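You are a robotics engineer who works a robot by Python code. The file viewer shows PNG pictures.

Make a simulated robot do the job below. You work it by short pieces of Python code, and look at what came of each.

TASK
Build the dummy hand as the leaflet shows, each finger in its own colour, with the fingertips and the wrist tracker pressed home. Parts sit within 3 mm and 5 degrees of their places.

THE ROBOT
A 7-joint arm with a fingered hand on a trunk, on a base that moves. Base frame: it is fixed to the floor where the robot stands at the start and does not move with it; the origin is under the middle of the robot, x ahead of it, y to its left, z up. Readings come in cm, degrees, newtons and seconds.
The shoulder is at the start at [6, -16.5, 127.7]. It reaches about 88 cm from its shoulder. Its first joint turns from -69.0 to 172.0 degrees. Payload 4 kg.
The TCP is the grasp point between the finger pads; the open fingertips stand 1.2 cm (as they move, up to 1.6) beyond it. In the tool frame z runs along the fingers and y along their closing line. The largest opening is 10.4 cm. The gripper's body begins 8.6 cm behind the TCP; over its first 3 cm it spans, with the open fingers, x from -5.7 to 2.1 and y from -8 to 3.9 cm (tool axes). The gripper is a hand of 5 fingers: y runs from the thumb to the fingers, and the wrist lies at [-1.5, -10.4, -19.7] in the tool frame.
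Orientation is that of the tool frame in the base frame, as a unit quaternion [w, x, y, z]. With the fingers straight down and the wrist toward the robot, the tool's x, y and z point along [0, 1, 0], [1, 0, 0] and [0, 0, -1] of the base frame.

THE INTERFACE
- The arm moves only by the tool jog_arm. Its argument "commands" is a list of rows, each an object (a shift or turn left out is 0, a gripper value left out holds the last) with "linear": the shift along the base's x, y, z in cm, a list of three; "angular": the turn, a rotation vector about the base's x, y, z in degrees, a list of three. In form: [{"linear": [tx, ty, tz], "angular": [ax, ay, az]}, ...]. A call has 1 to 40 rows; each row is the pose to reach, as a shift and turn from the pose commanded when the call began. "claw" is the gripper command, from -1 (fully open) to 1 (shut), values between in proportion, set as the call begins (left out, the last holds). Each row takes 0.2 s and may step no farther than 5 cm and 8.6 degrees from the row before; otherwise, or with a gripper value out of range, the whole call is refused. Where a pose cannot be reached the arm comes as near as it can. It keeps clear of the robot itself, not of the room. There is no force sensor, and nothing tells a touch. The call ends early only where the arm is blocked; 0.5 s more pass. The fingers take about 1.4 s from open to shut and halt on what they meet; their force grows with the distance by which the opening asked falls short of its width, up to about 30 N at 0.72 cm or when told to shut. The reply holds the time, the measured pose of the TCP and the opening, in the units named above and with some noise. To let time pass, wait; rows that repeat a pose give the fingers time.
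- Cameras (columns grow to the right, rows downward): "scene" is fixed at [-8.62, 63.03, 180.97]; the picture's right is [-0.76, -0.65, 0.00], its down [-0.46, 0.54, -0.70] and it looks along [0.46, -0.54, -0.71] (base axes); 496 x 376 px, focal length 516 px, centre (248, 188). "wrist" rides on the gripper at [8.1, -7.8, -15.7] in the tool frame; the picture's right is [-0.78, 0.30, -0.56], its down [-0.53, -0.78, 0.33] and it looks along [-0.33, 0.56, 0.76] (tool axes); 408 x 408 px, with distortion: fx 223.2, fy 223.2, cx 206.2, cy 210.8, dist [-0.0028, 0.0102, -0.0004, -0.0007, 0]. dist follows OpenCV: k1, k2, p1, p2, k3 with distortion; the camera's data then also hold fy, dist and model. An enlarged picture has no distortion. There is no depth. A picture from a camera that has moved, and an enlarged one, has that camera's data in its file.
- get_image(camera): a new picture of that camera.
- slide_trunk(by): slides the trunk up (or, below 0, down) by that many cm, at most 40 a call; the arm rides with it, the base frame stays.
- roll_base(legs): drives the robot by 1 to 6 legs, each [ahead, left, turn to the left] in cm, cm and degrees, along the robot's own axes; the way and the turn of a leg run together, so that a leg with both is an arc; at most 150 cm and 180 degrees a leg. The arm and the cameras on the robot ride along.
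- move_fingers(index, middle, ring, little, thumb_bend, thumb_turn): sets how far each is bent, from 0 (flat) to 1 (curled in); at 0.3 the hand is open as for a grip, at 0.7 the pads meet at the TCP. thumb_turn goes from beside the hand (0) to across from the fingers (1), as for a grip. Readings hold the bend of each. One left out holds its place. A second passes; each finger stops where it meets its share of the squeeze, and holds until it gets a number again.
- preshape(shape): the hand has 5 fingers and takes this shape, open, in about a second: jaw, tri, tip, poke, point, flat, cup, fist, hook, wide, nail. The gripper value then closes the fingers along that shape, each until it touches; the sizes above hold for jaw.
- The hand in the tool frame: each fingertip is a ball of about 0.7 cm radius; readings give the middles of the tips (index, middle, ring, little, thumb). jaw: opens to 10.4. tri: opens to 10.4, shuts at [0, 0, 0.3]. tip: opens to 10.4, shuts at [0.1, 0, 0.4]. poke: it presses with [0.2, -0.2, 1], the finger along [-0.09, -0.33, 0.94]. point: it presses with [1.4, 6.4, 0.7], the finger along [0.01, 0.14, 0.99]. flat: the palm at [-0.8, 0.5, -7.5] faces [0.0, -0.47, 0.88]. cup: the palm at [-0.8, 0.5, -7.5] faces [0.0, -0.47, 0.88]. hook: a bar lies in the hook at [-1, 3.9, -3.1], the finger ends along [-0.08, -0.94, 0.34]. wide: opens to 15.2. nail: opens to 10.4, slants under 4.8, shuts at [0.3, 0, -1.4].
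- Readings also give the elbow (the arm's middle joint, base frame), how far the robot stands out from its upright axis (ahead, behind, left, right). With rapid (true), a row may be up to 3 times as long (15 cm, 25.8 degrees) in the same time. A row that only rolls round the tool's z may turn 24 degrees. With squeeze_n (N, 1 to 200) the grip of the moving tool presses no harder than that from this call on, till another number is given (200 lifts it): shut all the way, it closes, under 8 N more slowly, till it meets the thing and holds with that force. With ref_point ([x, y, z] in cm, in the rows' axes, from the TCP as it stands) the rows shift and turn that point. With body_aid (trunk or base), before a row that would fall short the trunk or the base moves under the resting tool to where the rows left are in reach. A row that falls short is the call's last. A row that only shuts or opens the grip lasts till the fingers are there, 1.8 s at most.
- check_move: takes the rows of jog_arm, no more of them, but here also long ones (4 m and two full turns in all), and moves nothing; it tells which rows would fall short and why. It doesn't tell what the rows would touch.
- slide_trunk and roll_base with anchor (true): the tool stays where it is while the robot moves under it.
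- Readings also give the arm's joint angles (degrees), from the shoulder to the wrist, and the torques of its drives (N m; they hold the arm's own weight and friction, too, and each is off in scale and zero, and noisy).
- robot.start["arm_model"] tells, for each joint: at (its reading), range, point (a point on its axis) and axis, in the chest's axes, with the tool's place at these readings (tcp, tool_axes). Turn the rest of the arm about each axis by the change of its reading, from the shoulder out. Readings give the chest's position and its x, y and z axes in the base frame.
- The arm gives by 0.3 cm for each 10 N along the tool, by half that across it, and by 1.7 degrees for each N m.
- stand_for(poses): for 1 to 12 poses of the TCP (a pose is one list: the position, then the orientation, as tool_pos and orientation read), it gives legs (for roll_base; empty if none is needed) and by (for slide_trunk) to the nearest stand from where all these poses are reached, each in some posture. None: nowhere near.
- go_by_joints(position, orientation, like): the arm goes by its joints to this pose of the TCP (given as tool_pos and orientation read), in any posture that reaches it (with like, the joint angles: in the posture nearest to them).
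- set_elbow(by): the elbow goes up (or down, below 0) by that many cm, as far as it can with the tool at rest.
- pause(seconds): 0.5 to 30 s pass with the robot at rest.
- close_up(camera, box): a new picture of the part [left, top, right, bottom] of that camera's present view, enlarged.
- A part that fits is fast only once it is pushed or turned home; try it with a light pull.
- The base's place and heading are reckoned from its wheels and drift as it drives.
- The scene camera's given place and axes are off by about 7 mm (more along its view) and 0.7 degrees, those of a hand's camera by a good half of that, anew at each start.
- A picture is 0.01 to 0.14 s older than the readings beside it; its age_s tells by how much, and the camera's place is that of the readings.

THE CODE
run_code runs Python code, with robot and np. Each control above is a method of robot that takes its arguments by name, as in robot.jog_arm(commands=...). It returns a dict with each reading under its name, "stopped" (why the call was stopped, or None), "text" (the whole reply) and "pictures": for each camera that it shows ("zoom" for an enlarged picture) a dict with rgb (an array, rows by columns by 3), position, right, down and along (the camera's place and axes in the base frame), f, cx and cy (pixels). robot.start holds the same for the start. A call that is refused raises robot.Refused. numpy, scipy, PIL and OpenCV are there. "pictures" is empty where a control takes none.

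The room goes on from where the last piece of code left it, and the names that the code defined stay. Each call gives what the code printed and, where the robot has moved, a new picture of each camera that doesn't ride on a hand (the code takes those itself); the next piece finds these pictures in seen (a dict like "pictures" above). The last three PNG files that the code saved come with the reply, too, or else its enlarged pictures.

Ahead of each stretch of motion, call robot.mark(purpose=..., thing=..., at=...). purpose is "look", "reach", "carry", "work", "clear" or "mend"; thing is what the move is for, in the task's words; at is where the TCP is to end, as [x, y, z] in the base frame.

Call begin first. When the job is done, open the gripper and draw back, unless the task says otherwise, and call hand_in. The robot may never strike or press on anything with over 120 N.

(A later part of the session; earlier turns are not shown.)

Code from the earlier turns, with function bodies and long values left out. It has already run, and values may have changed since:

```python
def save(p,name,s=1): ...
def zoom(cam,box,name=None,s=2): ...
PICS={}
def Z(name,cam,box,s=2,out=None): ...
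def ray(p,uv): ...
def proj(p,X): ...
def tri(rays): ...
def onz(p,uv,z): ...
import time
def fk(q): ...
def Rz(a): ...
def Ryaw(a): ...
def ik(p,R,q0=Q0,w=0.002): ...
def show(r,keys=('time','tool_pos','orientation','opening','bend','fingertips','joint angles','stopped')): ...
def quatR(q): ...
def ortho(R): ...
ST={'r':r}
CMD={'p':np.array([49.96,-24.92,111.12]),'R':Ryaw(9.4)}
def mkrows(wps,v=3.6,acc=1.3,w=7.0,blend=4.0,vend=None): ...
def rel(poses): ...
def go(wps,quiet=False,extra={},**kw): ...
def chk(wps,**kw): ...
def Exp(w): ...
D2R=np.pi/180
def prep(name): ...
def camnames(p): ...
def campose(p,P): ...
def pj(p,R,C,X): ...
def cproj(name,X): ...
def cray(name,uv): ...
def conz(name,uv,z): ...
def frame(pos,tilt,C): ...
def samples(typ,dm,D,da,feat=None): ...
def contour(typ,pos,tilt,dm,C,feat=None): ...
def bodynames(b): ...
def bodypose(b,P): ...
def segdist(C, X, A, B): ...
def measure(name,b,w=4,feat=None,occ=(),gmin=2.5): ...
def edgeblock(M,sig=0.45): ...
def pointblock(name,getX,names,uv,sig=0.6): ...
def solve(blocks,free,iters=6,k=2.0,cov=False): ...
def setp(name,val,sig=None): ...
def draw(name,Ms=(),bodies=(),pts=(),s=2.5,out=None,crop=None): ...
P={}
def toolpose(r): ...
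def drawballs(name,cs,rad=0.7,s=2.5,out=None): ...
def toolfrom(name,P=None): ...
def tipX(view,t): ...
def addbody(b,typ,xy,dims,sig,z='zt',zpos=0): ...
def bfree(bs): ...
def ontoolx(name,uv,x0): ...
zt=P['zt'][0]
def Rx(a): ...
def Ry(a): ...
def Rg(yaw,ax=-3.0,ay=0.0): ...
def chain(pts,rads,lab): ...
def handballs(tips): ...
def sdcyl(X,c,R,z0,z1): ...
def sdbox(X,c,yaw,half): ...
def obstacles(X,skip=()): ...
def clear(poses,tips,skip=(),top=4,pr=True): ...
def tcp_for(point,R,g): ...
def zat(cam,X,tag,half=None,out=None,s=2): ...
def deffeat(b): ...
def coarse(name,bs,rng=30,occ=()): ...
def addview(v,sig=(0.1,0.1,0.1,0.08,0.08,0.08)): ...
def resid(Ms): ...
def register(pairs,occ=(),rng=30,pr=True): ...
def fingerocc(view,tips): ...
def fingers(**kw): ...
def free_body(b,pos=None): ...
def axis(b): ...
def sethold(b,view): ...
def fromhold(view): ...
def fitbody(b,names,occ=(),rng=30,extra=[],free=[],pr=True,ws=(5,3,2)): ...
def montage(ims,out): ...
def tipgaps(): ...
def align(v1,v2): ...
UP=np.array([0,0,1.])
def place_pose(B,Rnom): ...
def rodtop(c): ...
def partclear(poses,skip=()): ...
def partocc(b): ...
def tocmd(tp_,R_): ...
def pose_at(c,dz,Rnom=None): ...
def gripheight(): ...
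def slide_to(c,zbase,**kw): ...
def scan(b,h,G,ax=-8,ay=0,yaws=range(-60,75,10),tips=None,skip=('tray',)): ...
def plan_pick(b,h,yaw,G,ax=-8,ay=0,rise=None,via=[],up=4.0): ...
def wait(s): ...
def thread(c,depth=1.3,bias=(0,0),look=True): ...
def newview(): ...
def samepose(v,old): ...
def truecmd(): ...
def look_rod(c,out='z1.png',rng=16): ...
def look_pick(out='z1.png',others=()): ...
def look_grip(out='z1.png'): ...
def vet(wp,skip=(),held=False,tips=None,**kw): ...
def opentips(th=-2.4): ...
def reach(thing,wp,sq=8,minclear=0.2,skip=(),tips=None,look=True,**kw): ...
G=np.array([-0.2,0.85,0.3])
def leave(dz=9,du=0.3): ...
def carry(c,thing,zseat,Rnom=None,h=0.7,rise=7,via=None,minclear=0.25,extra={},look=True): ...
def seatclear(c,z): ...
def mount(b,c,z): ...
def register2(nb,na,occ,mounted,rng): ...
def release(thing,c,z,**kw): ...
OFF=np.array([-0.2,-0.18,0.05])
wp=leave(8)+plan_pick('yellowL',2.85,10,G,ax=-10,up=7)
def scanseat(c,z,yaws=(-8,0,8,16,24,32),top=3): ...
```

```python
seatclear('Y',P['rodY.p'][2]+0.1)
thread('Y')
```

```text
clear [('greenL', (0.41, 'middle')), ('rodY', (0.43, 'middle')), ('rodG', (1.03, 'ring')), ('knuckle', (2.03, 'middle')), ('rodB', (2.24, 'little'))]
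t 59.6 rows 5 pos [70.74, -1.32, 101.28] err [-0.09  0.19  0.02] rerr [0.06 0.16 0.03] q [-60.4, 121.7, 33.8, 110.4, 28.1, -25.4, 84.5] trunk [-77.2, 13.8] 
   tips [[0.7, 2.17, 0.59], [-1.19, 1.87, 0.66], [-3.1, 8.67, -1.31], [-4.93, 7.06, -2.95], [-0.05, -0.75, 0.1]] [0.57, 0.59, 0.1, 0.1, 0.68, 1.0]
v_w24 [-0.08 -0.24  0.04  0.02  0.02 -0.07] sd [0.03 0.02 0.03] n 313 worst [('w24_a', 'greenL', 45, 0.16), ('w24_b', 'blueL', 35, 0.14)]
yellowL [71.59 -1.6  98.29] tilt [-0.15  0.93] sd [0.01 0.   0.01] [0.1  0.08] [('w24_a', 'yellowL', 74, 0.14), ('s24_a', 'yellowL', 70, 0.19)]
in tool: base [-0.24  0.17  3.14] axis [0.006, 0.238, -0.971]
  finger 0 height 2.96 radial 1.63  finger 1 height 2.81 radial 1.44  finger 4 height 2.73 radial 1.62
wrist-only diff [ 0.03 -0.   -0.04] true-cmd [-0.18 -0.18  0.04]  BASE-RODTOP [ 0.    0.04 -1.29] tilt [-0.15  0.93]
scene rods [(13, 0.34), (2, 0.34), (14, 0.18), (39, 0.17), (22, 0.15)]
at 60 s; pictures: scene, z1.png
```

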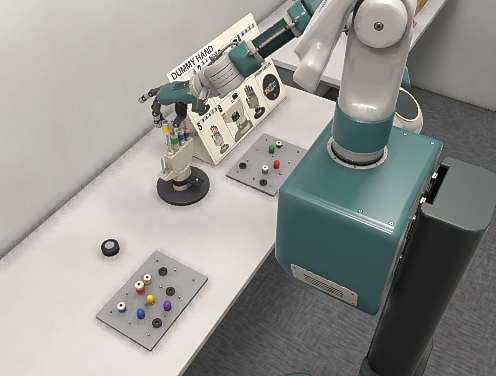

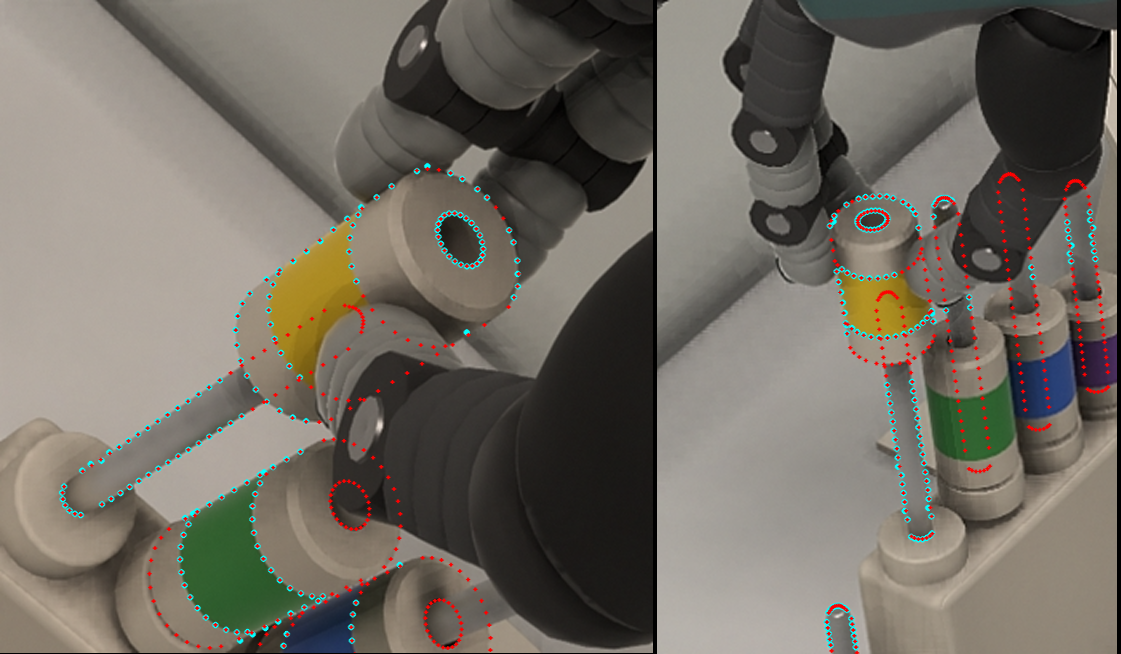

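```python
t=robot.check_move(commands=[{'linear':[0,0,-3]},{'linear':[0,0,-6]}])['text'];print(t)
assert t.startswith('every row')
r=slide_to('Y',P['rodY.p'][2]+0.15)
look_rod('Y');print('above seat',P['yellowL.p'][2]-P['rodY.p'][2])
```

```text
every row is in reach
fingertips at the last pose, as now bent (base frame): [[72.4, -0.1, 95.1], [73.0, -1.9, 95.0], [79.4, -1.3, 98.6], [78.3, -3.8, 99.9], [70.1, -1.8, 95.0]]
slide [ 0.   -0.09] -5.8727257938034825
t 61.8 rows 9 pos [70.59, -1.53, 95.36] err [-0.25  0.06 -0.03] rerr [0.03 0.32 0.03] q [-66.7, 128.0, 27.9, 106.3, 2.2, -24.5, 112.8] trunk [-77.2, 13.8] 
   tips [[0.7, 2.17, 0.59], [-1.19, 1.87, 0.66], [-3.1, 8.67, -1.31], [-4.93, 7.06, -2.95], [-0.05, -0.75, 0.1]] [0.57, 0.59, 0.1, 0.1, 0.69, 1.0]
v_w25 [-0.12 -0.13  0.03 -0.03  0.    0.03] sd [0.03 0.02 0.02] n 178 worst [('w25_a', 'rodY', 17, 0.5), ('w25_b', 'rodY', 29, 0.3)]
yellowL [71.54 -1.64 92.47] tilt [0.07 0.04] sd [0.01 0.   0.01] [0.11 0.08] [('w25_a', 'yellowL', 68, 0.2), ('s25_a', 'yellowL', 67, 0.52)]
in tool: base [-0.19  0.2   3.13] axis [-0.011, 0.234, -0.972]
  finger 0 height 2.92 radial 1.61  finger 1 height 2.81 radial 1.42  finger 4 height 2.72 radial 1.64
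wrist-only diff [ 0.05 -0.01 -0.07] true-cmd [-0.24 -0.19  0.08]  BASE-RODTOP [-0.05 -0.   -7.11] tilt [0.07 0.04]
scene rods [(3, 0.29), (13, 0.1), (29, 0.2), (56, 0.07)]
above seat 0.2042787882125907
at 62 s; pictures: scene, z1.png
```

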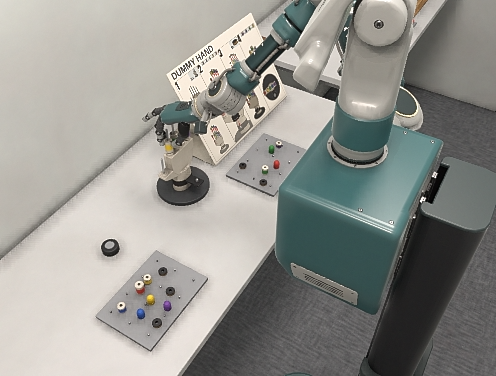

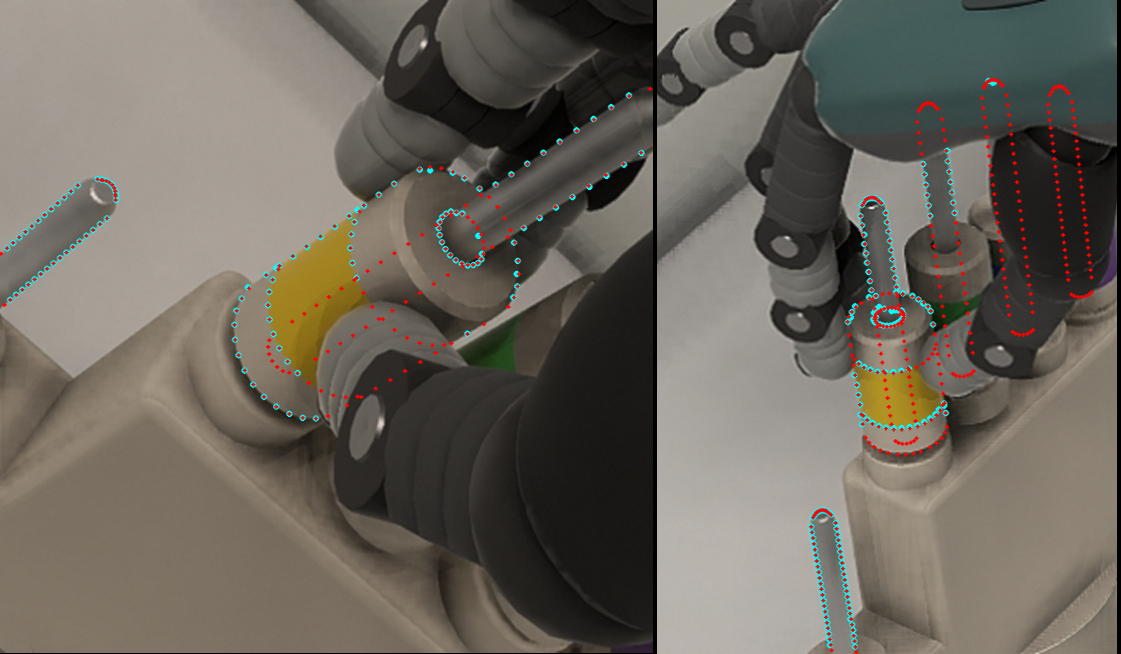

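```python
release('long yellow finger segment','Y',P['rodY.p'][2])
def pinch_axis(theta,d=(0.65,3.1,0.45)):
    d=np.array(d)/np.linalg.norm(d);a=np.array([-np.sin(theta*D2R),0,-np.cos(theta*D2R)]);a-=d*(a@d);return a/np.linalg.norm(a)
def Rax(yaw,a): return align(Ryaw(yaw)@a,UP)@Ryaw(yaw)
tips2=np.array([[0.7,2.3,0.6],[-1.25,8.7,-1.0],[-3.1,8.67,-1.31],[-4.93,7.06,-2.95],[0.05,-0.8,0.15]])
Gm=(tips2[0]+tips2[4])/2
for th in (15,20,25,30,35):
    a=pinch_axis(th)
    for y in (-2,8,18,28):
        R=Rax(y,a);out=[]
        for zz in (89.8,91.3):
            L=clear([(np.r_[P['rodR.p'][:2],zz+dz]-R@Gm,R) for dz in (0,1,2,3,5)],tips2,pr=False);out.append(L[:2])
        print(th,y,out)
```

```text
t 63.1 open 3.87 tips [[0.61, 2.94, 0.48], [-1.06, 2.76, 0.48], [-3.1, 8.67, -1.31], [-4.93, 7.06, -2.95], [0.01, -2.44, 0.33]] [0.52, 0.53, 0.1, 0.1, 0.51, 1.0] None
15 -2 [[('rodY', (-1.01, 'little')), ('rodR', (0.59, 'thumb'))], [('rodY', (-0.8, 'little')), ('rodR', (0.59, 'thumb'))]]
15 8 [[('rodY', (-0.91, 'palm')), ('rodR', (0.59, 'thumb'))], [('rodY', (-0.57, 'little')), ('rodR', (0.59, 'thumb'))]]
15 18 [[('rodY', (-0.8, 'palm')), ('dummy', (0.47, 'thumb'))], [('rodY', (-0.25, 'little')), ('dummy', (0.48, 'thumb'))]]
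15 28 [[('rodY', (-0.67, 'palm')), ('dummy', (0.14, 'thumb'))], [('rodY', (0.0, 'palm')), ('dummy', (0.15, 'thumb'))]]
20 -2 [[('rodY', (-0.33, 'little')), ('rodR', (0.59, 'thumb'))], [('rodY', (-0.28, 'little')), ('rodR', (0.59, 'thumb'))]]
20 8 [[('rodY', (-0.47, 'palm')), ('rodR', (0.59, 'thumb'))], [('rodY', (-0.02, 'little')), ('rodR', (0.59, 'thumb'))]]
20 18 [[('rodY', (-0.38, 'palm')), ('dummy', (0.49, 'thumb'))], [('rodY', (0.17, 'little')), ('dummy', (0.49, 'thumb'))]]
20 28 [[('rodY', (-0.56, 'palm')), ('dummy', (0.18, 'thumb'))], [('dummy', (0.18, 'thumb')), ('rodY', (0.39, 'palm'))]]
25 -2 [[('rodY', (0.35, 'little')), ('rodR', (0.59, 'thumb'))], [('rodY', (0.38, 'little')), ('rodR', (0.59, 'thumb'))]]
25 8 [[('rodY', (0.36, 'palm')), ('rodR', (0.59, 'thumb'))], [('rodR', (0.59, 'thumb')), ('rodY', (0.63, 'little'))]]
25 18 [[('rodY', (0.31, 'palm')), ('dummy', (0.5, 'thumb'))], [('dummy', (0.5, 'thumb')), ('rodR', (0.59, 'thumb'))]]
25 28 [[('dummy', (0.21, 'thumb')), ('rodY', (0.26, 'palm'))], [('dummy', (0.21, 'thumb')), ('rodR', (0.59, 'thumb'))]]
30 -2 [[('rodR', (0.59, 'thumb')), ('rodY', (1.02, 'little'))], [('rodR', (0.59, 'thumb')), ('rodY', (1.04, 'little'))]]
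30 8 [[('rodR', (0.59, 'thumb')), ('dummy', (0.78, 'thumb'))], [('rodR', (0.59, 'thumb')), ('dummy', (0.78, 'thumb'))]]
30 18 [[('dummy', (0.51, 'thumb')), ('rodR', (0.59, 'thumb'))], [('dummy', (0.51, 'thumb')), ('rodR', (0.59, 'thumb'))]]
30 28 [[('dummy', (0.25, 'thumb')), ('rodR', (0.59, 'thumb'))], [('dummy', (0.25, 'thumb')), ('rodR', (0.59, 'thumb'))]]
35 -2 [[('rodR', (0.59, 'thumb')), ('dummy', (1.05, 'index'))], [('rodR', (0.59, 'thumb')), ('dummy', (1.05, 'index'))]]
35 8 [[('rodR', (0.59, 'thumb')), ('dummy', (0.79, 'thumb'))], [('rodR', (0.59, 'thumb')), ('dummy', (0.79, 'thumb'))]]
35 18 [[('dummy', (0.52, 'thumb')), ('rodR', (0.59, 'thumb'))], [('dummy', (0.52, 'thumb')), ('rodR', (0.59, 'thumb'))]]
35 28 [[('dummy', (0.26, 'thumb')), ('rodR', (0.59, 'thumb'))], [('dummy', (0.26, 'thumb')), ('rodR', (0.59, 'thumb'))]]
at 63 s; pictures: scene
```

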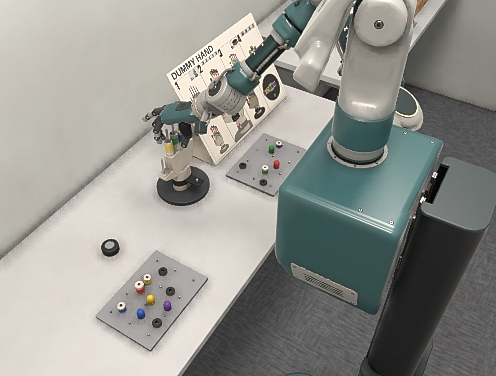

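```python
def ikb(p,R,q0):
    r=ST['r'];cp=np.array(r['chest position']);cR=ortho(np.array(r['chest axes']).T)
    return ik(cR.T@(np.array(p)-cp),cR.T@R,np.array(q0,float))
a33=pinch_axis(33)
tipsO=np.array([[0.62,2.8,0.45],[-1.25,8.7,-1.0],[-3.1,8.67,-1.31],[-4.93,7.06,-2.95],[0.05,-2.42,0.28]])
G2=np.array([0.42,0.75,0.38])
qd=[30,30,-40,110,20,-80,40]
for y in (0,8,18):
    R=Rax(y,a33);q,e=ikb(np.r_[P['rodR.p'][:2],90]-R@G2,R,qd);print('rod',y,q.round(),round(e,2))
for y in (-10,0,10,20,30,40,50,60,70):
    R=Rax(y,a33);tp=np.r_[P['redL.p'][:2],zt+2.45]-R@G2;q,e=ikb(tp,R,qd)
    print(y,q.round(),round(e,2),clear([(tp+[0,0,dz],R) for dz in (0,1,2.5)],tipsO,skip=('redL','tray'),pr=False)[:3])
```

```text
rod 0 [ 17.  15. -25.  99. -29. -78.  23.] 0.0
rod 8 [ 16.  21. -27. 103. -22. -74.  21.] 0.0
rod 18 [ 18.  31. -33. 105. -12. -67.  22.] 0.0
-10 [  19.  -12.  -56.   69.  -49. -100.   60.] 0.0 [('yellowT', (-1.16, 'thumb')), ('blueT', (1.2, 'thumb')), ('peg', (1.25, 'thumb'))]
0 [ 15.  -8. -57.  77. -50. -93.  53.] 0.0 [('yellowT', (-0.99, 'thumb')), ('peg', (1.64, 'thumb')), ('purpleT', (1.78, 'thumb'))]
10 [ 13.  -3. -59.  83. -48. -86.  48.] 0.0 [('yellowT', (-0.68, 'thumb')), ('purpleT', (1.6, 'thumb')), ('peg', (2.03, 'index'))]
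20 [ 12.   3. -60.  89. -45. -79.  43.] 0.0 [('yellowT', (-0.05, 'thumb')), ('purpleT', (1.63, 'thumb')), ('peg', (1.76, 'thumb'))]
30 [ 12.   8. -61.  94. -41. -72.  38.] 0.0 [('yellowT', (0.61, 'thumb')), ('peg', (1.41, 'thumb')), ('ringD', (1.55, 'thumb'))]
40 [ 13.  14. -63.  98. -35. -64.  33.] 0.0 [('peg', (1.2, 'thumb')), ('yellowT', (1.26, 'thumb')), ('yellowS', (1.28, 'thumb'))]
50 [ 15.  19. -63. 101. -29. -55.  28.] 0.0 [('yellowS', (0.79, 'thumb')), ('peg', (1.11, 'thumb')), ('ringD', (1.51, 'thumb'))]
60 [ 16.  23. -63. 102. -21. -46.  20.] 0.0 [('yellowS', (0.28, 'thumb')), ('peg', (1.19, 'thumb')), ('ringD', (1.81, 'thumb'))]
70 [ 17.  27. -62. 102. -10. -37.   8.] 0.0 [('yellowS', (-0.24, 'thumb')), ('peg', (1.42, 'thumb')), ('blueS', (1.93, 'index'))]
at 63 s; pictures: none, as the robot has not moved
```

```python
def plan_pick2(b,h,yaw,G,a,up=5.0):
    pos,_=bodypose(b,P);X=pos+[0,0,h];R=Rax(yaw,a);tp=tcp_for(X,R,G)
    ST['pick']=dict(b=b,X=X,R=R,tp=tp,G=np.array(G))
    return [(tp-OFF+[0,0,up],R),(tp-OFF,R)]
wp=leave(8)+plan_pick2('redL',2.45,42,G2,a33,up=7)
kw=dict(blend=[0.3,3,4],vend=(1.5,1.0))
print(vet(wp,tips=tipsO,**kw));chk(wp,**kw)
print(ST['r']['elbow'],ST['r']['joint angles'])
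```

```text
clear [('redL', (0.34, 'index')), ('yellowL', (0.5, 'index')), ('yellowS', (1.18, 'thumb')), ('peg', (1.18, 'thumb')), ('rodY', (1.22, 'index'))]
17 would fall short: row 8, 9, 10, 11, 12, 13, 14, 15, 16, 17 (row 8: joint 1, 2 at its end (1 is at the shoulder); short by 3.0 cm and 3.0 degrees; another posture of the arm reaches the last pose; with body_aid the robot looks for a place from which the rows are in reach)
(0.34, False)
would fall short: row 8, 9, 10, 11, 12, 13, 14, 15, 16, 17 (row 8: joint 1, 2 at its end (1 is at the shoulder); short by 3.0 cm and 3.0 degrees; another posture of the arm reaches the last pose; with body_aid the robot looks for a place from which the rows are in reach)
fingertips at the last pose, as now bent (base frame): [[56.3, 28.2, 79.8], [57.1, 27.0, 80.6], [61.3, 30.1, 84.5], [60.3, 28.1, 86.5], [52.9, 24.1, 79.1]]
[42.28, -25.31, 134.86] [-66.7, 128.0, 27.9, 106.3, 2.3, -24.5, 112.7]
at 63 s; pictures: scene
```

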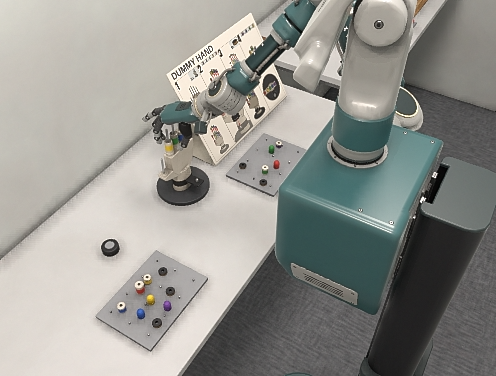

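```python
r=ST['r'];cp=np.array(r['chest position']);cR=ortho(np.array(r['chest axes']).T)
def fkb(q):
    t,R,pts=fk(q);return cp+cR@t,cR@R,cp+pts@cR.T
pk=ST['pick'];hov=pk['tp']-OFF+[0,0,9]
qb,e=ikb(hov,pk['R'],qd);print(qb.round(),e)
for st in ([0.3,0.1,9],[-6,1,10]):
    qa,e=ikb(CMD['p']+st,CMD['R'],[-58,122,33,110,35,-25,80]);print(qa.round(),e)
    for s in np.linspace(0,1,9):
        t,R,pts=fkb(qa+(qb-qa)*s);print('  ',t.round(1),'elbow',pts[3].round(0),clear([(t,R)],tipsO,pr=False)[:1])
```

```text
[ 14.  13. -57. 112. -28. -73.  19.] 0.00011406023165190453
[-51. 126.  25. 110.  30. -22.  88.] 0.00040129526740472285
   [ 71.1  -1.5 104.4] elbow [ 39. -27. 140.] [('rodG', (3.42, 'thumb'))]
   [ 70.5 -14.8 102.6] elbow [ 33. -32. 136.] [('rodP', (5.77, 'index'))]
   [ 66.8 -23.4  98. ] elbow [ 28. -35. 131.] [('leaflet', (8.09, 'middle'))]
   [ 62.2 -26.   91.4] elbow [ 23. -36. 123.] [('leaflet', (8.84, 'middle'))]
   [ 58.5 -22.5  84.6] elbow [ 21. -34. 116.] [('greenS', (3.81, 'thumb'))]
   [ 56.6 -13.8  79.6] elbow [ 21. -30. 108.] [('tray', (1.35, 'thumb'))]
   [56.  -1.6 78.2] elbow [ 22. -24. 102.] [('tray', (-0.05, 'thumb'))]
   [55.8 12.3 81.3] elbow [ 25. -16.  97.] [('tray', (2.92, 'thumb'))]
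   [54.5 25.9 88.9] elbow [28. -7. 96.] [('redL', (7.27, 'thumb'))]
[-43. 120.  21. 124.  27. -30.  89.] 0.0003586747576573523
   [ 64.8  -0.6 105.4] elbow [ 36. -29. 140.] [('rodY', (7.02, 'index'))]
   [ 65.6 -10.8 103.3] elbow [ 31. -34. 135.] [('rodB', (5.35, 'index'))]
   [ 63.9 -17.4  98.9] elbow [ 26. -36. 129.] [('rodP', (8.12, 'index'))]
   [ 61.3 -19.4  93. ] elbow [ 23. -36. 121.] [('purpleL', (9.03, 'middle'))]
   [ 58.9 -16.4  87. ] elbow [ 21. -34. 114.] [('dummy', (6.0, 'middle'))]
   [57.4 -9.1 82.5] elbow [ 21. -29. 107.] [('wristcyl', (3.66, 'middle'))]
   [56.7  1.4 80.9] elbow [ 23. -23. 101.] [('tray', (2.52, 'thumb'))]
   [56.  13.6 83. ] elbow [ 25. -16.  97.] [('tray', (4.53, 'thumb'))]
   [54.5 25.9 88.9] elbow [28. -7. 96.] [('redL', (7.27, 'thumb'))]
at 63 s; pictures: none, as the robot has not moved
```

```python
r=go(leave(8),blend=0.3,v=3)
robot.mark(purpose='reach',thing='long red thumb segment',at=[float(x) for x in ST['pick']['tp']])
r=robot.set_elbow(by=-30);ST['r']=r;print(r['text'])
r=fingers(middle=0.1)
wp=plan_pick2('redL',2.45,42,G2,a33,up=7)
kw=dict(blend=[4],vend=(1.5,1.0))
print(vet(wp,tips=tipsO,**kw))
```

```text
t 64.6 rows 5 pos [70.98, -1.44, 103.29] err [-0.13  0.04 -0.1 ] rerr [0.05 0.15 0.12] q [-48.2, 132.6, 17.1, 110.8, 14.2, -19.8, 109.9] trunk [-77.2, 13.8] 
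   tips [[0.61, 2.94, 0.48], [-1.09, 2.83, 0.39], [-3.1, 8.67, -1.31], [-4.93, 7.06, -2.95], [0.01, -2.46, 0.26]] [0.52, 0.54, 0.1, 0.1, 0.52, 1.0]
time: 66.1
tool_pos: [70.99, -1.42, 103.28]
orientation: [0.069, 0.553, 0.825, 0.094]
opening: 3.93
shape: fingers
bend: [0.52, 0.54, 0.1, 0.1, 0.52, 1.0]
fingertips: [[0.61, 2.94, 0.48], [-1.09, 2.83, 0.39], [-3.1, 8.67, -1.31], [-4.93, 7.06, -2.95], [0.01, -2.46, 0.26]]
joint angles: [-65.4, 116.4, 46.1, 110.9, 41.5, -29.9, 66.4]
joint torques: [12.49, 3.61, 6.02, -0.31, -0.32, 0.42, -0.09]
elbow: [37.79, -29.69, 133.25]
out of reach, approached as far as the arm can: row 1
trunk travel left (down, up): [-77.2, 13.8]
robot x, y, heading: [8.96, 12.55, 9.4]
stands out: [68.4, 24.0, 24.0, 54.6]
chest position: [9.5, 12.04, 127.45]
chest axes: [[0.9865, 0.1637, -0.0023], [-0.1637, 0.9865, 0.0033], [0.0028, -0.0029, 1.0]]
t 67.3 open 3.93 tips [[0.61, 2.94, 0.48], [-1.04, 4.59, 0.43], [-3.1, 8.67, -1.31], [-4.93, 7.06, -2.95], [0.01, -2.46, 0.26]] [0.52, 0.4, 0.1, 0.1, 0.56, 1.0] None
clear [('redL', (0.34, 'index')), ('yellowS', (1.18, 'thumb')), ('peg', (1.18, 'thumb')), ('tray', (1.28, 'thumb')), ('yellowT', (1.39, 'thumb'))]
16 would fall short: row 6, 7, 8, 9, 10, 11, 12, 13, 14, 15, 16 (row 6: joint 1, 2 at its end (1 is at the shoulder); short by 1.2 cm and 1.0 degrees; another posture of the arm reaches the last pose; with body_aid the robot looks for a place from which the rows are in reach)
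(0.34, False)
at 67 s; pictures: scene
```

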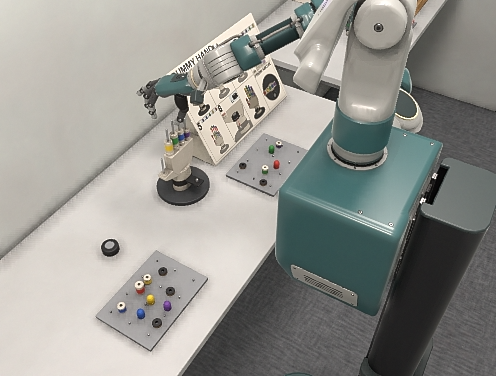

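```python
r=ST['r'];cp=np.array(r['chest position']);cR=ortho(np.array(r['chest axes']).T)
qa=np.array(r['joint angles']);t0,_,_=fkb(qa);print(t0)
pk=ST['pick']
for dz in (9,14,20):
  for q0 in ([14,13,-57,112,-28,-73,19],[60,20,-85,110,0,-70,40],[90,25,-110,110,20,-50,50]):
    hov=pk['tp']-OFF+[0,0,dz]
    rr=ST['r'];qb,e=ik(cR.T@(hov-cp),cR.T@pk['R'],np.array(q0,float),w=0.3)
    path=[fkb(qa+(qb-qa)*s) for s in np.linspace(0,1,21)];T_=np.array([p[0] for p in path])
    d=(T_[-1]-T_[0])/np.linalg.norm(T_[-1]-T_[0]);dev=np.linalg.norm(np.cross(T_-T_[0],d),axis=1).max()
    print(dz,qb.round(),round(e,2),'sink',round(T_[-1,2]-T_[:,2].min(),1),'dev',round(dev,1),'miny',T_[:,1].min().round(),clear([(p[0],p[1]) for p in path],tipsO,pr=False)[:2])
```

```text
[ 70.91  -1.   103.38]
9 [ 14.  13. -57. 113. -28. -73.  18.] 0.0 sink 11.7 dev 34.2 miny -28.0 [('tray', (-1.37, 'index')), ('greenS', (1.26, 'index'))]
9 [ 47.  22. -91. 113. -12. -85.  50.] 0.08 sink 10.0 dev 31.4 miny -27.0 [('tray', (0.47, 'index')), ('rodG', (2.46, 'index'))]
9 [  69.   17. -114.  113.    1.  -87.   73.] 0.16 sink 9.6 dev 29.6 miny -25.0 [('tray', (0.8, 'index')), ('rodB', (2.51, 'index'))]
14 [ 17.  11. -56. 119. -24. -81.  13.] 0.04 sink 13.8 dev 31.8 miny -27.0 [('tray', (1.59, 'index')), ('rodG', (2.2, 'index'))]
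14 [ 51.  22. -89. 119.  -7. -91.  47.] 0.07 sink 11.3 dev 28.2 miny -25.0 [('rodG', (2.47, 'index')), ('thumbledge', (2.66, 'ring'))]
14 [  75.   18. -112.  119.    7.  -91.   72.] 0.16 sink 10.5 dev 26.0 miny -24.0 [('wristcyl', (2.67, 'ring')), ('rodG', (2.75, 'index'))]
20 [ 22.   8. -54. 124. -21. -90.   8.] 0.08 sink 16.4 dev 28.9 miny -26.0 [('rodG', (2.34, 'index')), ('rodB', (2.71, 'index'))]
20 [ 56.  21. -85. 124.   0. -97.  44.] 0.08 sink 13.1 dev 24.3 miny -24.0 [('dummy', (1.52, 'ring')), ('thumbledge', (2.12, 'middle'))]
20 [  83.   18. -109.  124.   16.  -93.   71.] 0.16 sink 11.6 dev 21.3 miny -22.0 [('dummy', (1.17, 'middle')), ('knuckle', (1.67, 'middle'))]
at 67 s; pictures: none, as the robot has not moved
```

```python
def follow(q,poses):
    for p,R in poses: q,e=ik(cR.T@(p-cp),cR.T@R,q,w=0.3)
    return q,e
res=[]
t0=time.time()
for st in ([60,-2,104],[56,-4,104],[54,-8,102],[52,0,102],[56,-12,100]):
    st=np.array(st,float)
    qs,e=follow(qa,[(CMD['p']+(st-CMD['p'])*s,CMD['R']) for s in (0.33,0.66,1)])
    for en,Re in (([54,25.5,88],pk['R']),([52,20,93],pk['R']),([52,8,96],pk['R']),([52,8,96],Rg(25,-10))):
        for q0 in ([14,13,-57,112,-28,-73,19],[60,30,-80,120,10,-70,40]):
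            qb,e2=ik(cR.T@(np.array(en)-cp),cR.T@Re,np.array(q0,float),w=0.3)
            T_=np.array([fkb(qs+(qb-qs)*s)[0] for s in np.linspace(0,1,13)])
            d=(T_[-1]-T_[0])/np.linalg.norm(T_[-1]-T_[0]);dev=np.linalg.norm(np.cross(T_-T_[0],d),axis=1).max()
            print(st,qs.round(),en,qb.round(),'sink',round(min(T_[-1,2],T_[0,2])-T_[:,2].min(),1),'dev',round(dev,1),'maxx',T_[:,0].max().round(),'miny',T_[:,1].min().round())
    if time.time()-t0>50: break
```

```text
[ 60.  -2. 104.] [-61.  99.  44. 133.  35. -41.  65.] [54, 25.5, 88] [ 13.  14. -58. 113. -29. -72.  19.] sink 7.7 dev 23.5 maxx 61.0 miny -18.0
[ 60.  -2. 104.] [-61.  99.  44. 133.  35. -41.  65.] [54, 25.5, 88] [ 45.  22. -92. 113. -14. -85.  51.] sink 5.9 dev 20.5 maxx 60.0 miny -16.0
[ 60.  -2. 104.] [-61.  99.  44. 133.  35. -41.  65.] [52, 20, 93] [ 11.  21. -55. 128. -24. -79.  15.] sink 6.7 dev 19.1 maxx 60.0 miny -16.0
[ 60.  -2. 104.] [-61.  99.  44. 133.  35. -41.  65.] [52, 20, 93] [ 47.  32. -90. 128. -11. -90.  48.] sink 5.1 dev 16.2 maxx 60.0 miny -13.0
[ 60.  -2. 104.] [-61.  99.  44. 133.  35. -41.  65.] [52, 8, 96] [  5.  45. -43. 142. -11. -73.  20.] sink 2.4 dev 12.9 maxx 60.0 miny -11.0
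[ 60.  -2. 104.] [-61.  99.  44. 133.  35. -41.  65.] [52, 8, 96] [ 46.  57. -87. 142. -10. -79.  49.] sink 1.9 dev 11.2 maxx 60.0 miny -10.0
[ 60.  -2. 104.] [-61.  99.  44. 133.  35. -41.  65.] [52, 8, 96] [ -1.  36. -20. 140.  16. -77.  27.] sink 1.6 dev 12.4 maxx 60.0 miny -12.0
[ 60.  -2. 104.] [-61.  99.  44. 133.  35. -41.  65.] [52, 8, 96] [ 46.  65. -76. 140.  15. -65.  69.] sink 0.1 dev 8.0 maxx 60.0 miny -8.0
[ 56.  -4. 104.] [-60.  88.  45. 139.  37. -44.  55.] [54, 25.5, 88] [ 13.  14. -58. 113. -29. -72.  19.] sink 6.7 dev 20.0 maxx 57.0 miny -15.0
[ 56.  -4. 104.] [-60.  88.  45. 139.  37. -44.  55.] [54, 25.5, 88] [ 45.  22. -92. 113. -14. -85.  51.] sink 4.7 dev 16.5 maxx 56.0 miny -12.0
[ 56.  -4. 104.] [-60.  88.  45. 139.  37. -44.  55.] [52, 20, 93] [ 11.  21. -55. 128. -24. -79.  15.] sink 5.8 dev 15.6 maxx 56.0 miny -13.0
[ 56.  -4. 104.] [-60.  88.  45. 139.  37. -44.  55.] [52, 20, 93] [ 47.  32. -90. 128. -11. -90.  48.] sink 4.1 dev 12.5 maxx 56.0 miny -10.0
[ 56.  -4. 104.] [-60.  88.  45. 139.  37. -44.  55.] [52, 8, 96] [  5.  45. -43. 142. -11. -73.  20.] sink 1.8 dev 9.3 maxx 56.0 miny -9.0
[ 56.  -4. 104.] [-60.  88.  45. 139.  37. -44.  55.] [52, 8, 96] [ 46.  57. -87. 142. -10. -79.  49.] sink 1.3 dev 7.2 maxx 56.0 miny -7.0
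[ 56.  -4. 104.] [-60.  88.  45. 139.  37. -44.  55.] [52, 8, 96] [ -1.  36. -20. 140.  16. -77.  27.] sink 1.2 dev 8.8 maxx 56.0 miny -10.0
[ 56.  -4. 104.] [-60.  88.  45. 139.  37. -44.  55.] [52, 8, 96] [ 46.  65. -76. 140.  15. -65.  69.] sink 0.0 dev 4.1 maxx 56.0 miny -5.0
[ 54.  -8. 102.] [-66.  76.  48. 138.  40. -39.  42.] [54, 25.5, 88] [ 13.  14. -58. 113. -29. -72.  19.] sink 7.4 dev 17.9 maxx 54.0 miny -15.0
[ 54.  -8. 102.] [-66.  76.  48. 138.  40. -39.  42.] [54, 25.5, 88] [ 45.  22. -92. 113. -14. -85.  51.] sink 5.2 dev 14.1 maxx 54.0 miny -12.0
[ 54.  -8. 102.] [-66.  76.  48. 138.  40. -39.  42.] [52, 20, 93] [ 11.  21. -55. 128. -24. -79.  15.] sink 6.7 dev 13.8 maxx 54.0 miny -13.0
[ 54.  -8. 102.] [-66.  76.  48. 138.  40. -39.  42.] [52, 20, 93] [ 47.  32. -90. 128. -11. -90.  48.] sink 4.7 dev 10.5 maxx 54.0 miny -10.0
[ 54.  -8. 102.] [-66.  76.  48. 138.  40. -39.  42.] [52, 8, 96] [  5.  45. -43. 142. -11. -73.  20.] sink 2.6 dev 7.2 maxx 54.0 miny -10.0
[ 54.  -8. 102.] [-66.  76.  48. 138.  40. -39.  42.] [52, 8, 96] [ 46.  57. -87. 142. -10. -79.  49.] sink 2.0 dev 5.1 maxx 54.0 miny -8.0
[ 54.  -8. 102.] [-66.  76.  48. 138.  40. -39.  42.] [52, 8, 96] [ -1.  36. -20. 140.  16. -77.  27.] sink 1.7 dev 6.5 maxx 54.0 miny -11.0
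[ 54.  -8. 102.] [-66.  76.  48. 138.  40. -39.  42.] [52, 8, 96] [ 46.  65. -76. 140.  15. -65.  69.] sink 0.0 dev 2.1 maxx 54.0 miny -8.0
[ 52.   0. 102.] [-66.  95.  42. 144.  21. -48.  73.] [54, 25.5, 88] [ 13.  14. -58. 113. -29. -72.  19.] sink 6.5 dev 19.7 maxx 55.0 miny -15.0
[ 52.   0. 102.] [-66.  95.  42. 144.  21. -48.  73.] [54, 25.5, 88] [ 45.  22. -92. 113. -14. -85.  51.] sink 4.8 dev 16.8 maxx 54.0 miny -12.0
[ 52.   0. 102.] [-66.  95.  42. 144.  21. -48.  73.] [52, 20, 93] [ 11.  21. -55. 128. -24. -79.  15.] sink 5.5 dev 14.7 maxx 54.0 miny -12.0
[ 52.   0. 102.] [-66.  95.  42. 144.  21. -48.  73.] [52, 20, 93] [ 47.  32. -90. 128. -11. -90.  48.] sink 4.0 dev 12.2 maxx 54.0 miny -10.0
[ 52.   0. 102.] [-66.  95.  42. 144.  21. -48.  73.] [52, 8, 96] [  5.  45. -43. 142. -11. -73.  20.] sink 1.6 dev 8.9 maxx 53.0 miny -9.0
[ 52.   0. 102.] [-66.  95.  42. 144.  21. -48.  73.] [52, 8, 96] [ 46.  57. -87. 142. -10. -79.  49.] sink 1.2 dev 7.4 maxx 53.0 miny -7.0
[ 52.   0. 102.] [-66.  95.  42. 144.  21. -48.  73.] [52, 8, 96] [ -1.  36. -20. 140.  16. -77.  27.] sink 1.3 dev 8.8 maxx 54.0 miny -9.0
[ 52.   0. 102.] [-66.  95.  42. 144.  21. -48.  73.] [52, 8, 96] [ 46.  65. -76. 140.  15. -65.  69.] sink 0.0 dev 4.9 maxx 53.0 miny -5.0
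[ 56. -12. 100.] [-66.  75.  47. 130.  47. -32.  31.] [54, 25.5, 88] [ 13.  14. -58. 113. -29. -72.  19.] sink 9.3 dev 18.3 maxx 56.0 miny -17.0
[ 56. -12. 100.] [-66.  75.  47. 130.  47. -32.  31.] [54, 25.5, 88] [ 45.  22. -92. 113. -14. -85.  51.] sink 7.1 dev 14.7 maxx 56.0 miny -15.0
[ 56. -12. 100.] [-66.  75.  47. 130.  47. -32.  31.] [52, 20, 93] [ 11.  21. -55. 128. -24. -79.  15.] sink 8.6 dev 14.4 maxx 56.0 miny -15.0
[ 56. -12. 100.] [-66.  75.  47. 130.  47. -32.  31.] [52, 20, 93] [ 47.  32. -90. 128. -11. -90.  48.] sink 6.8 dev 11.4 maxx 56.0 miny -13.0
[ 56. -12. 100.] [-66.  75.  47. 130.  47. -32.  31.] [52, 8, 96] [  5.  45. -43. 142. -11. -73.  20.] sink 4.5 dev 7.8 maxx 56.0 miny -13.0
[ 56. -12. 100.] [-66.  75.  47. 130.  47. -32.  31.] [52, 8, 96] [ 46.  57. -87. 142. -10. -79.  49.] sink 4.0 dev 6.1 maxx 56.0 miny -12.0
[ 56. -12. 100.] [-66.  75.  47. 130.  47. -32.  31.] [52, 8, 96] [ -1.  36. -20. 140.  16. -77.  27.] sink 3.1 dev 6.6 maxx 56.0 miny -13.0
[ 56. -12. 100.] [-66.  75.  47. 130.  47. -32.  31.] [52, 8, 96] [ 46.  65. -76. 140.  15. -65.  69.] sink 1.0 dev 2.6 maxx 56.0 miny -12.0
at 67 s; pictures: none, as the robot has not moved
```

```python
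for via in ([56,-4,102],[54,-8,100],[52,-6,96],[52,-10,94],[50,-14,92],[50,-2,94]):
    for Rv in (CMD['R'],Rg(10,-10,15)):
        wp=[(np.array(via,float),Rv)]+plan_pick2('redL',2.45,42,G2,a33,up=7)
        kw=dict(blend=[2,4],vend=(1.5,1.0))
        print(via,robot.check_move(commands=rel(mkrows(wp,**kw)))['text'].split('\n')[0][:150])
```

```text
[56, -4, 102] would fall short: row 10, 11, 12, 13, 14, 15, 16, 17, 18, 19 (row 10: joint 1, 2 at its end (1 is at the shoulder); short by 2.5 cm and 2.0 degrees; a
[56, -4, 102] would fall short: row 10, 11, 12, 13, 14, 15, 16, 17, 18, 19 (row 10: joint 1, 2 at its end (1 is at the shoulder); short by 1.8 cm and 3.0 degrees; a
[54, -8, 100] every row is in reach
[54, -8, 100] every row is in reach
[52, -6, 96] every row is in reach
[52, -6, 96] every row is in reach
[52, -10, 94] every row is in reach
[52, -10, 94] every row is in reach
[50, -14, 92] every row is in reach
[50, -14, 92] every row is in reach
[50, -2, 94] would fall short: row 10, 11, 12, 13, 14, 15, 16, 17, 18, 19, 20 (row 10: joint 1, 2 at its end (1 is at the shoulder); short by 3.5 cm and 4.0 degree
[50, -2, 94] would fall short: row 10, 11, 12, 13, 14, 15, 16, 17, 18, 19, 20 (row 10: joint 1, 2 at its end (1 is at the shoulder); short by 2.4 cm and 4.0 degree
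at 67 s; pictures: scene
```

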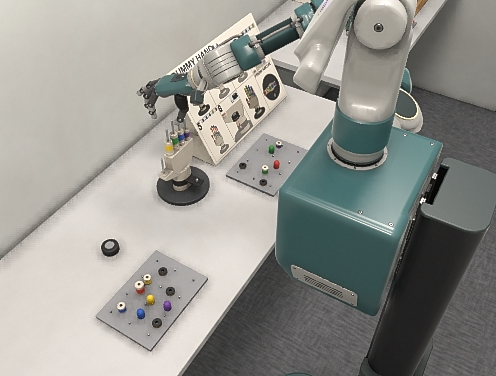

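```python
wp=[(np.array([52,-7.5,97.]),Rg(18,-10,10))]+plan_pick2('redL',2.45,42,G2,a33,up=6)[:1]
kw=dict(blend=[3])
m,ok=vet(wp,tips=tipsO,**kw);assert ok and m>1
r=go(wp,**kw)
v=newview();save(PICS[v+'_full'],'z1.png',2)
```

```text
clear [('rodG', (2.03, 'ring')), ('rodY', (2.65, 'index')), ('rodB', (3.22, 'ring')), ('redL', (4.55, 'thumb')), ('yellowT', (5.27, 'thumb'))]
18 every row is in reach
t 71.7 rows 18 pos [54.38, 25.98, 85.91] err [-0.16  0.08  0.05] rerr [0.24 0.29 0.1 ] q [13.6, 13.5, -59.3, 107.9, -29.6, -69.5, 22.7] trunk [-77.2, 13.8] 
   tips [[0.61, 2.94, 0.48], [-1.07, 9.21, -0.7], [-3.1, 8.67, -1.31], [-4.93, 7.06, -2.95], [0.01, -2.46, 0.26]] [0.52, 0.1, 0.1, 0.1, 0.5, 1.0]
at 72 s; pictures: scene, z1.png
```

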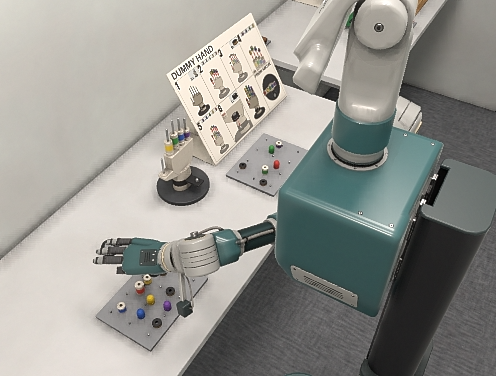

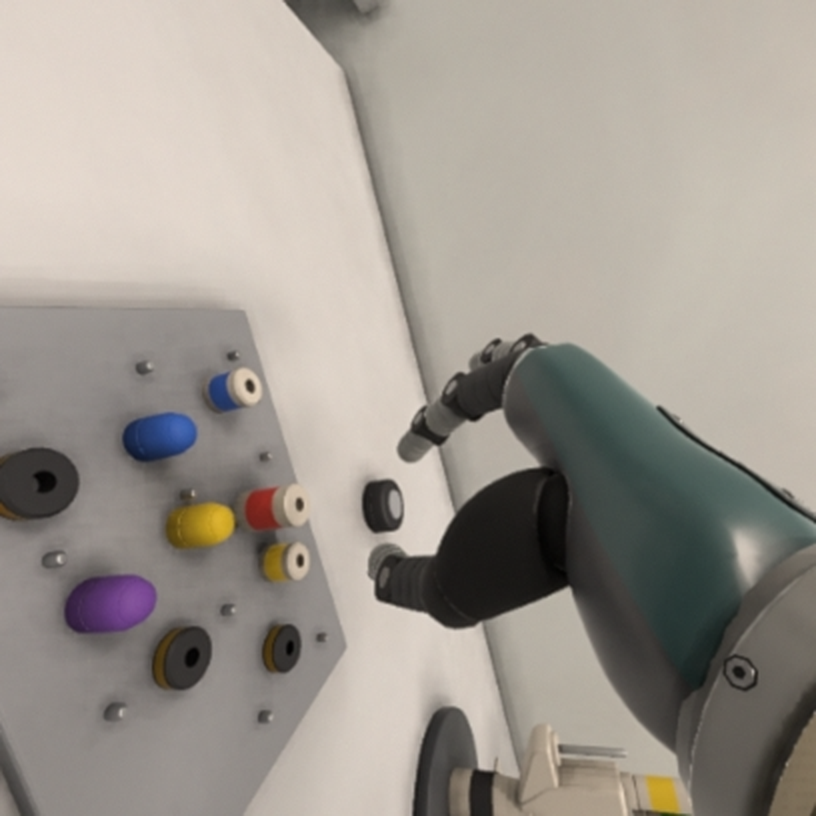

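```python
Z(v+'_a','wrist',[55,175,175,295]);Z(v+'_b','wrist',[0,215,165,380]);Z(v+'_c','wrist',[158,218,226,286]);Z(v+'_d','wrist',[200,318,360,408])
Ms=register([(v+'_a',['redL','yellowS','blueS','blueT','yellowT']),(v+'_b',['purpleT','ringC','ringD','ringE'])],rng=25)
print('true-cmd',truecmd())
X,e=tri([cray('s_trk',np.array((599,438))/2.5),cray(v+'_full',np.array((395,505))/2)]);print(X,e)
addbody('tracker','disc',X,[1.9,X[2]-76.3-0.1,0.25],[.3,.3,.1],z=None,zpos=76.3)
for w in (8,4,2.5):
    Mt=[measure(n,'tracker',w=w) for n in ('s_trk',v+'_c')];solve([edgeblock(M) for M in Mt],['tracker.p','tracker.d'],iters=4)
print(P['tracker.p'],P['tracker.d'],resid(Mt))
montage([draw(v+'_a',Ms,s=1.6),draw(v+'_c',Mt,s=1.6)],'z1.png');draw('s_trk',Mt,s=2.5,crop=(400,280,820,680),out='z2.png');
```

```text
v_w26 [ 0.17 -0.28  0.13 -0.07 -0.06 -0.11] sd [0.01 0.01 0.01] [('w26_a', 'redL', 87, 0.09), ('w26_a', 'yellowS', 88, 0.15), ('w26_a', 'blueS', 88, 0.16), ('w26_a', 'blueT', 44, 0.33), ('w26_a', 'yellowT', 46, 0.31), ('w26_b', 'purpleT', 46, 0.28), ('w26_b', 'ringC', 88, 0.2), ('w26_b', 'ringD', 88, 0.17), ('w26_b', 'ringE', 60, 0.13)]
true-cmd [-0.12 -0.13  0.09]
[70.59 22.42 78.11] [0.009480758773948906, 0.00948075877395036]
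[70.85 22.34 76.14] [2.17 1.65 0.3 ] [('s_trk', 'tracker', 50, 0.14), ('w26_c', 'tracker', 27, 0.41)]
at 72 s; pictures: z1.png, z2.png
```

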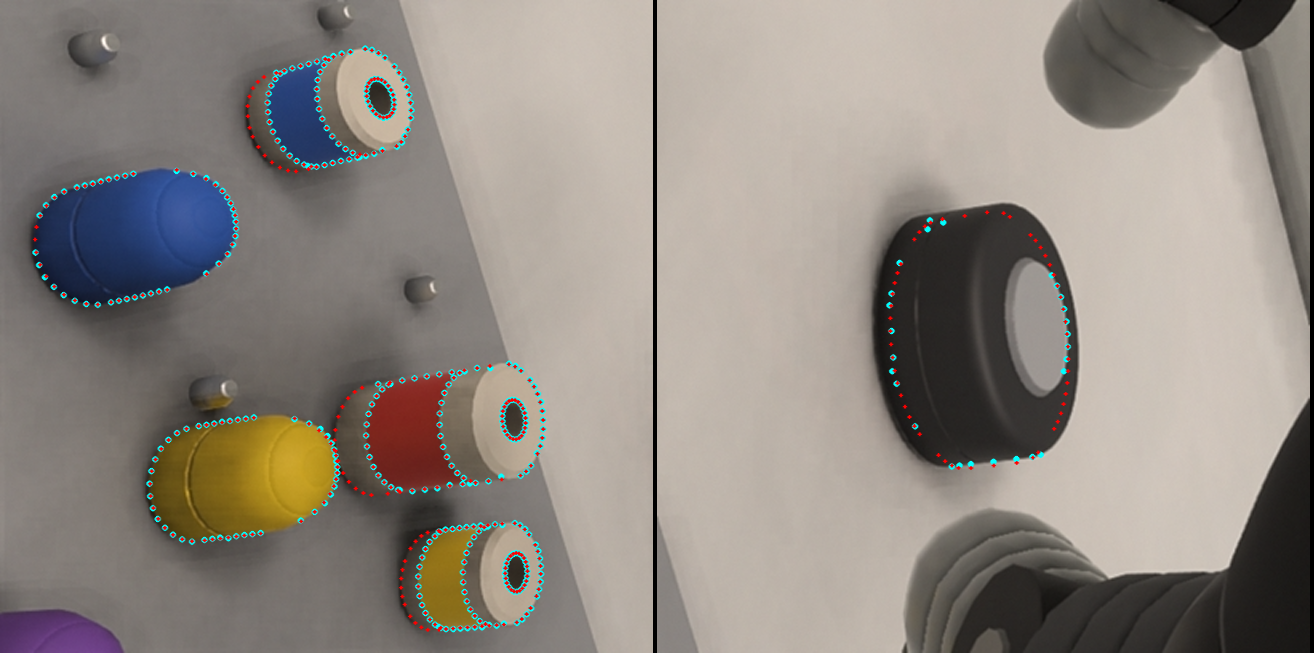

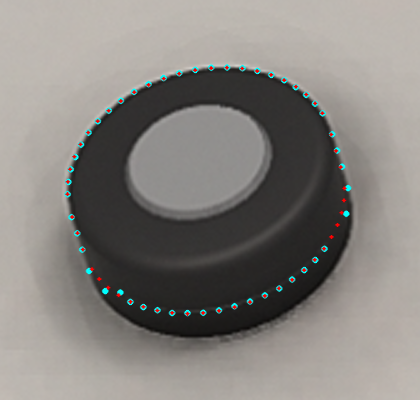

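```python
setp('tracker.p',[70.6,22.42,76.3],[5,5,0.1]);setp('tracker.d',[2.25,1.9,0.3],[.3,.3,.1])
for w in (6,4,2.5):
    Mt=[measure(n,'tracker',w=w) for n in ('s_trk','w26_c')];solve([edgeblock(M) for M in Mt],['tracker.p','tracker.d'],iters=4)
print(P['tracker.p'],P['tracker.d'],resid(Mt))
def fingerocc(view,tips):
    a,Rt=toolfrom(view+'_full',P);t=np.array(tips,float);x,y,z=t[4];W=lambda q:a+Rt@np.array(q,float)
    occ=[(W(t[4]),W((x,y-1.05,-1.2)),0.9),(W((x,y-1.05,-1.2)),W((x,-3.75+0.5*(y+2.58),-4.8)),1.1),(W((0.3,-3,-5.4)),W((0.3,-2.3,-7.5)),1.75)]
    for i in (0,1):
        x,y,z=t[i]
        if y<5: occ.append((W(t[i]),W((x,y+0.95,-0.6)),0.78))
    return occ
OFF=np.array([-0.13,-0.13,0.08])
wp=plan_pick2('redL',2.45,42,G2,a33)[1:]
reach('long red thumb segment',wp,tips=ST['r']['fingertips'],v=2,acc=0.8)
```

```text
[70.5  22.51 76.07] [2.18 2.04 0.19] [('s_trk', 'tracker', 54, 0.11), ('w26_c', 'tracker', 53, 0.18)]
clear [('redL', (0.48, 'index')), ('peg', (1.17, 'thumb')), ('yellowS', (1.19, 'thumb')), ('tray', (1.31, 'thumb')), ('ringD', (1.41, 'thumb'))]
6 every row is in reach
t 73.8 rows 6 pos [54.39, 25.91, 79.83] err [-0.08  0.06 -0.  ] rerr [-0.19  0.05 -0.09] q [11.8, 13.5, -60.6, 98.4, -34.8, -61.6, 29.9] trunk [-77.2, 13.8] 
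   tips [[0.61, 2.94, 0.48], [-1.07, 9.21, -0.7], [-3.1, 8.67, -1.31], [-4.93, 7.06, -2.95], [0.0, -2.43, 0.34]] [0.52, 0.1, 0.1, 0.1, 0.48, 1.0]
v_w27 [ 0.11 -0.23  0.12 -0.07 -0.08 -0.03] sd [0.02 0.03 0.03] [('w27_a', 'redL', 80, 0.11)]
part in tool [0.63 0.75 0.29] wanted [0.42 0.75 0.38] true-cmd [ 0.02 -0.29  0.11]
at 74 s; pictures: scene, z1.png
```

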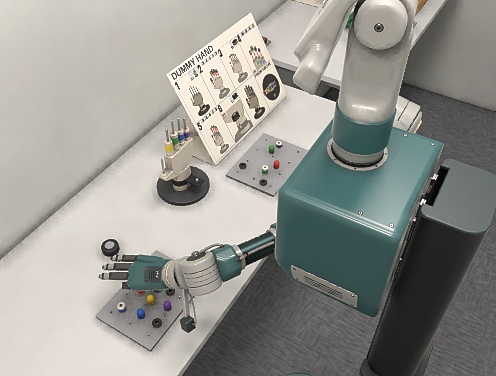

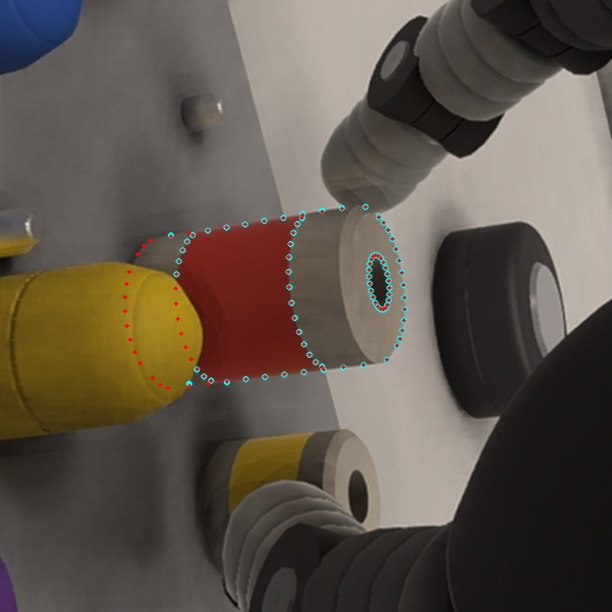

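```python
def centre(G=None):
    pk=ST['pick'];a,Rt=toolfrom(ST['view']+'_full',P)
    if G is not None: pk['G']=np.array(G)
    d=pk['X']-(a+Rt@pk['G']);print('shift',d)
    go([(CMD['p']+d,None)],v=1,acc=1);look_pick(out=None)
centre([0.38,0.75,0.38])
r=fingers(index=0.7,thumb_bend=0.69)
look_grip()
```

```text
shift [-0.17  0.19 -0.05]
t 74.3 rows 1 pos [54.31, 26.09, 79.78] err [0.01 0.05 0.  ] rerr [-0.19  0.05 -0.09] q [11.8, 13.2, -60.7, 98.2, -35.0, -61.6, 29.9] trunk [-77.2, 13.8] 
   tips [[0.61, 2.94, 0.48], [-1.07, 9.21, -0.7], [-3.1, 8.67, -1.31], [-4.93, 7.06, -2.95], [0.0, -2.43, 0.34]] [0.52, 0.1, 0.1, 0.1, 0.48, 1.0]
v_w28 [ 0.1  -0.3   0.06 -0.01 -0.09 -0.04] sd [0.02 0.03 0.03] [('w28_a', 'redL', 83, 0.16)]
part in tool [0.45 0.69 0.37] wanted [0.38 0.75 0.38] true-cmd [ 0.1  -0.3   0.16]
t 75.6 open 1.76 tips [[0.84, 2.31, 0.57], [-1.07, 9.21, -0.7], [-3.1, 8.67, -1.31], [-4.93, 7.06, -2.95], [0.01, -0.75, 0.14]] [0.56, 0.1, 0.1, 0.1, 0.68, 1.0] None
redL [54.92 26.52 77.11] tilt [-0.03 -0.33] sd [0.02 0.   0.01] [0.16 0.1 ] [('w29_a', 'redL', 84, 0.15)]
moved [0.09 0.08 0.  ]
in tool: base [1.72 0.25 2.43] axis [-0.52, 0.223, -0.825]
  finger 0 height 2.44 radial 1.57  finger 1 height 6.02 radial 7.84  finger 4 height 2.55 radial 1.63
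at 76 s; pictures: scene, z1.png
```

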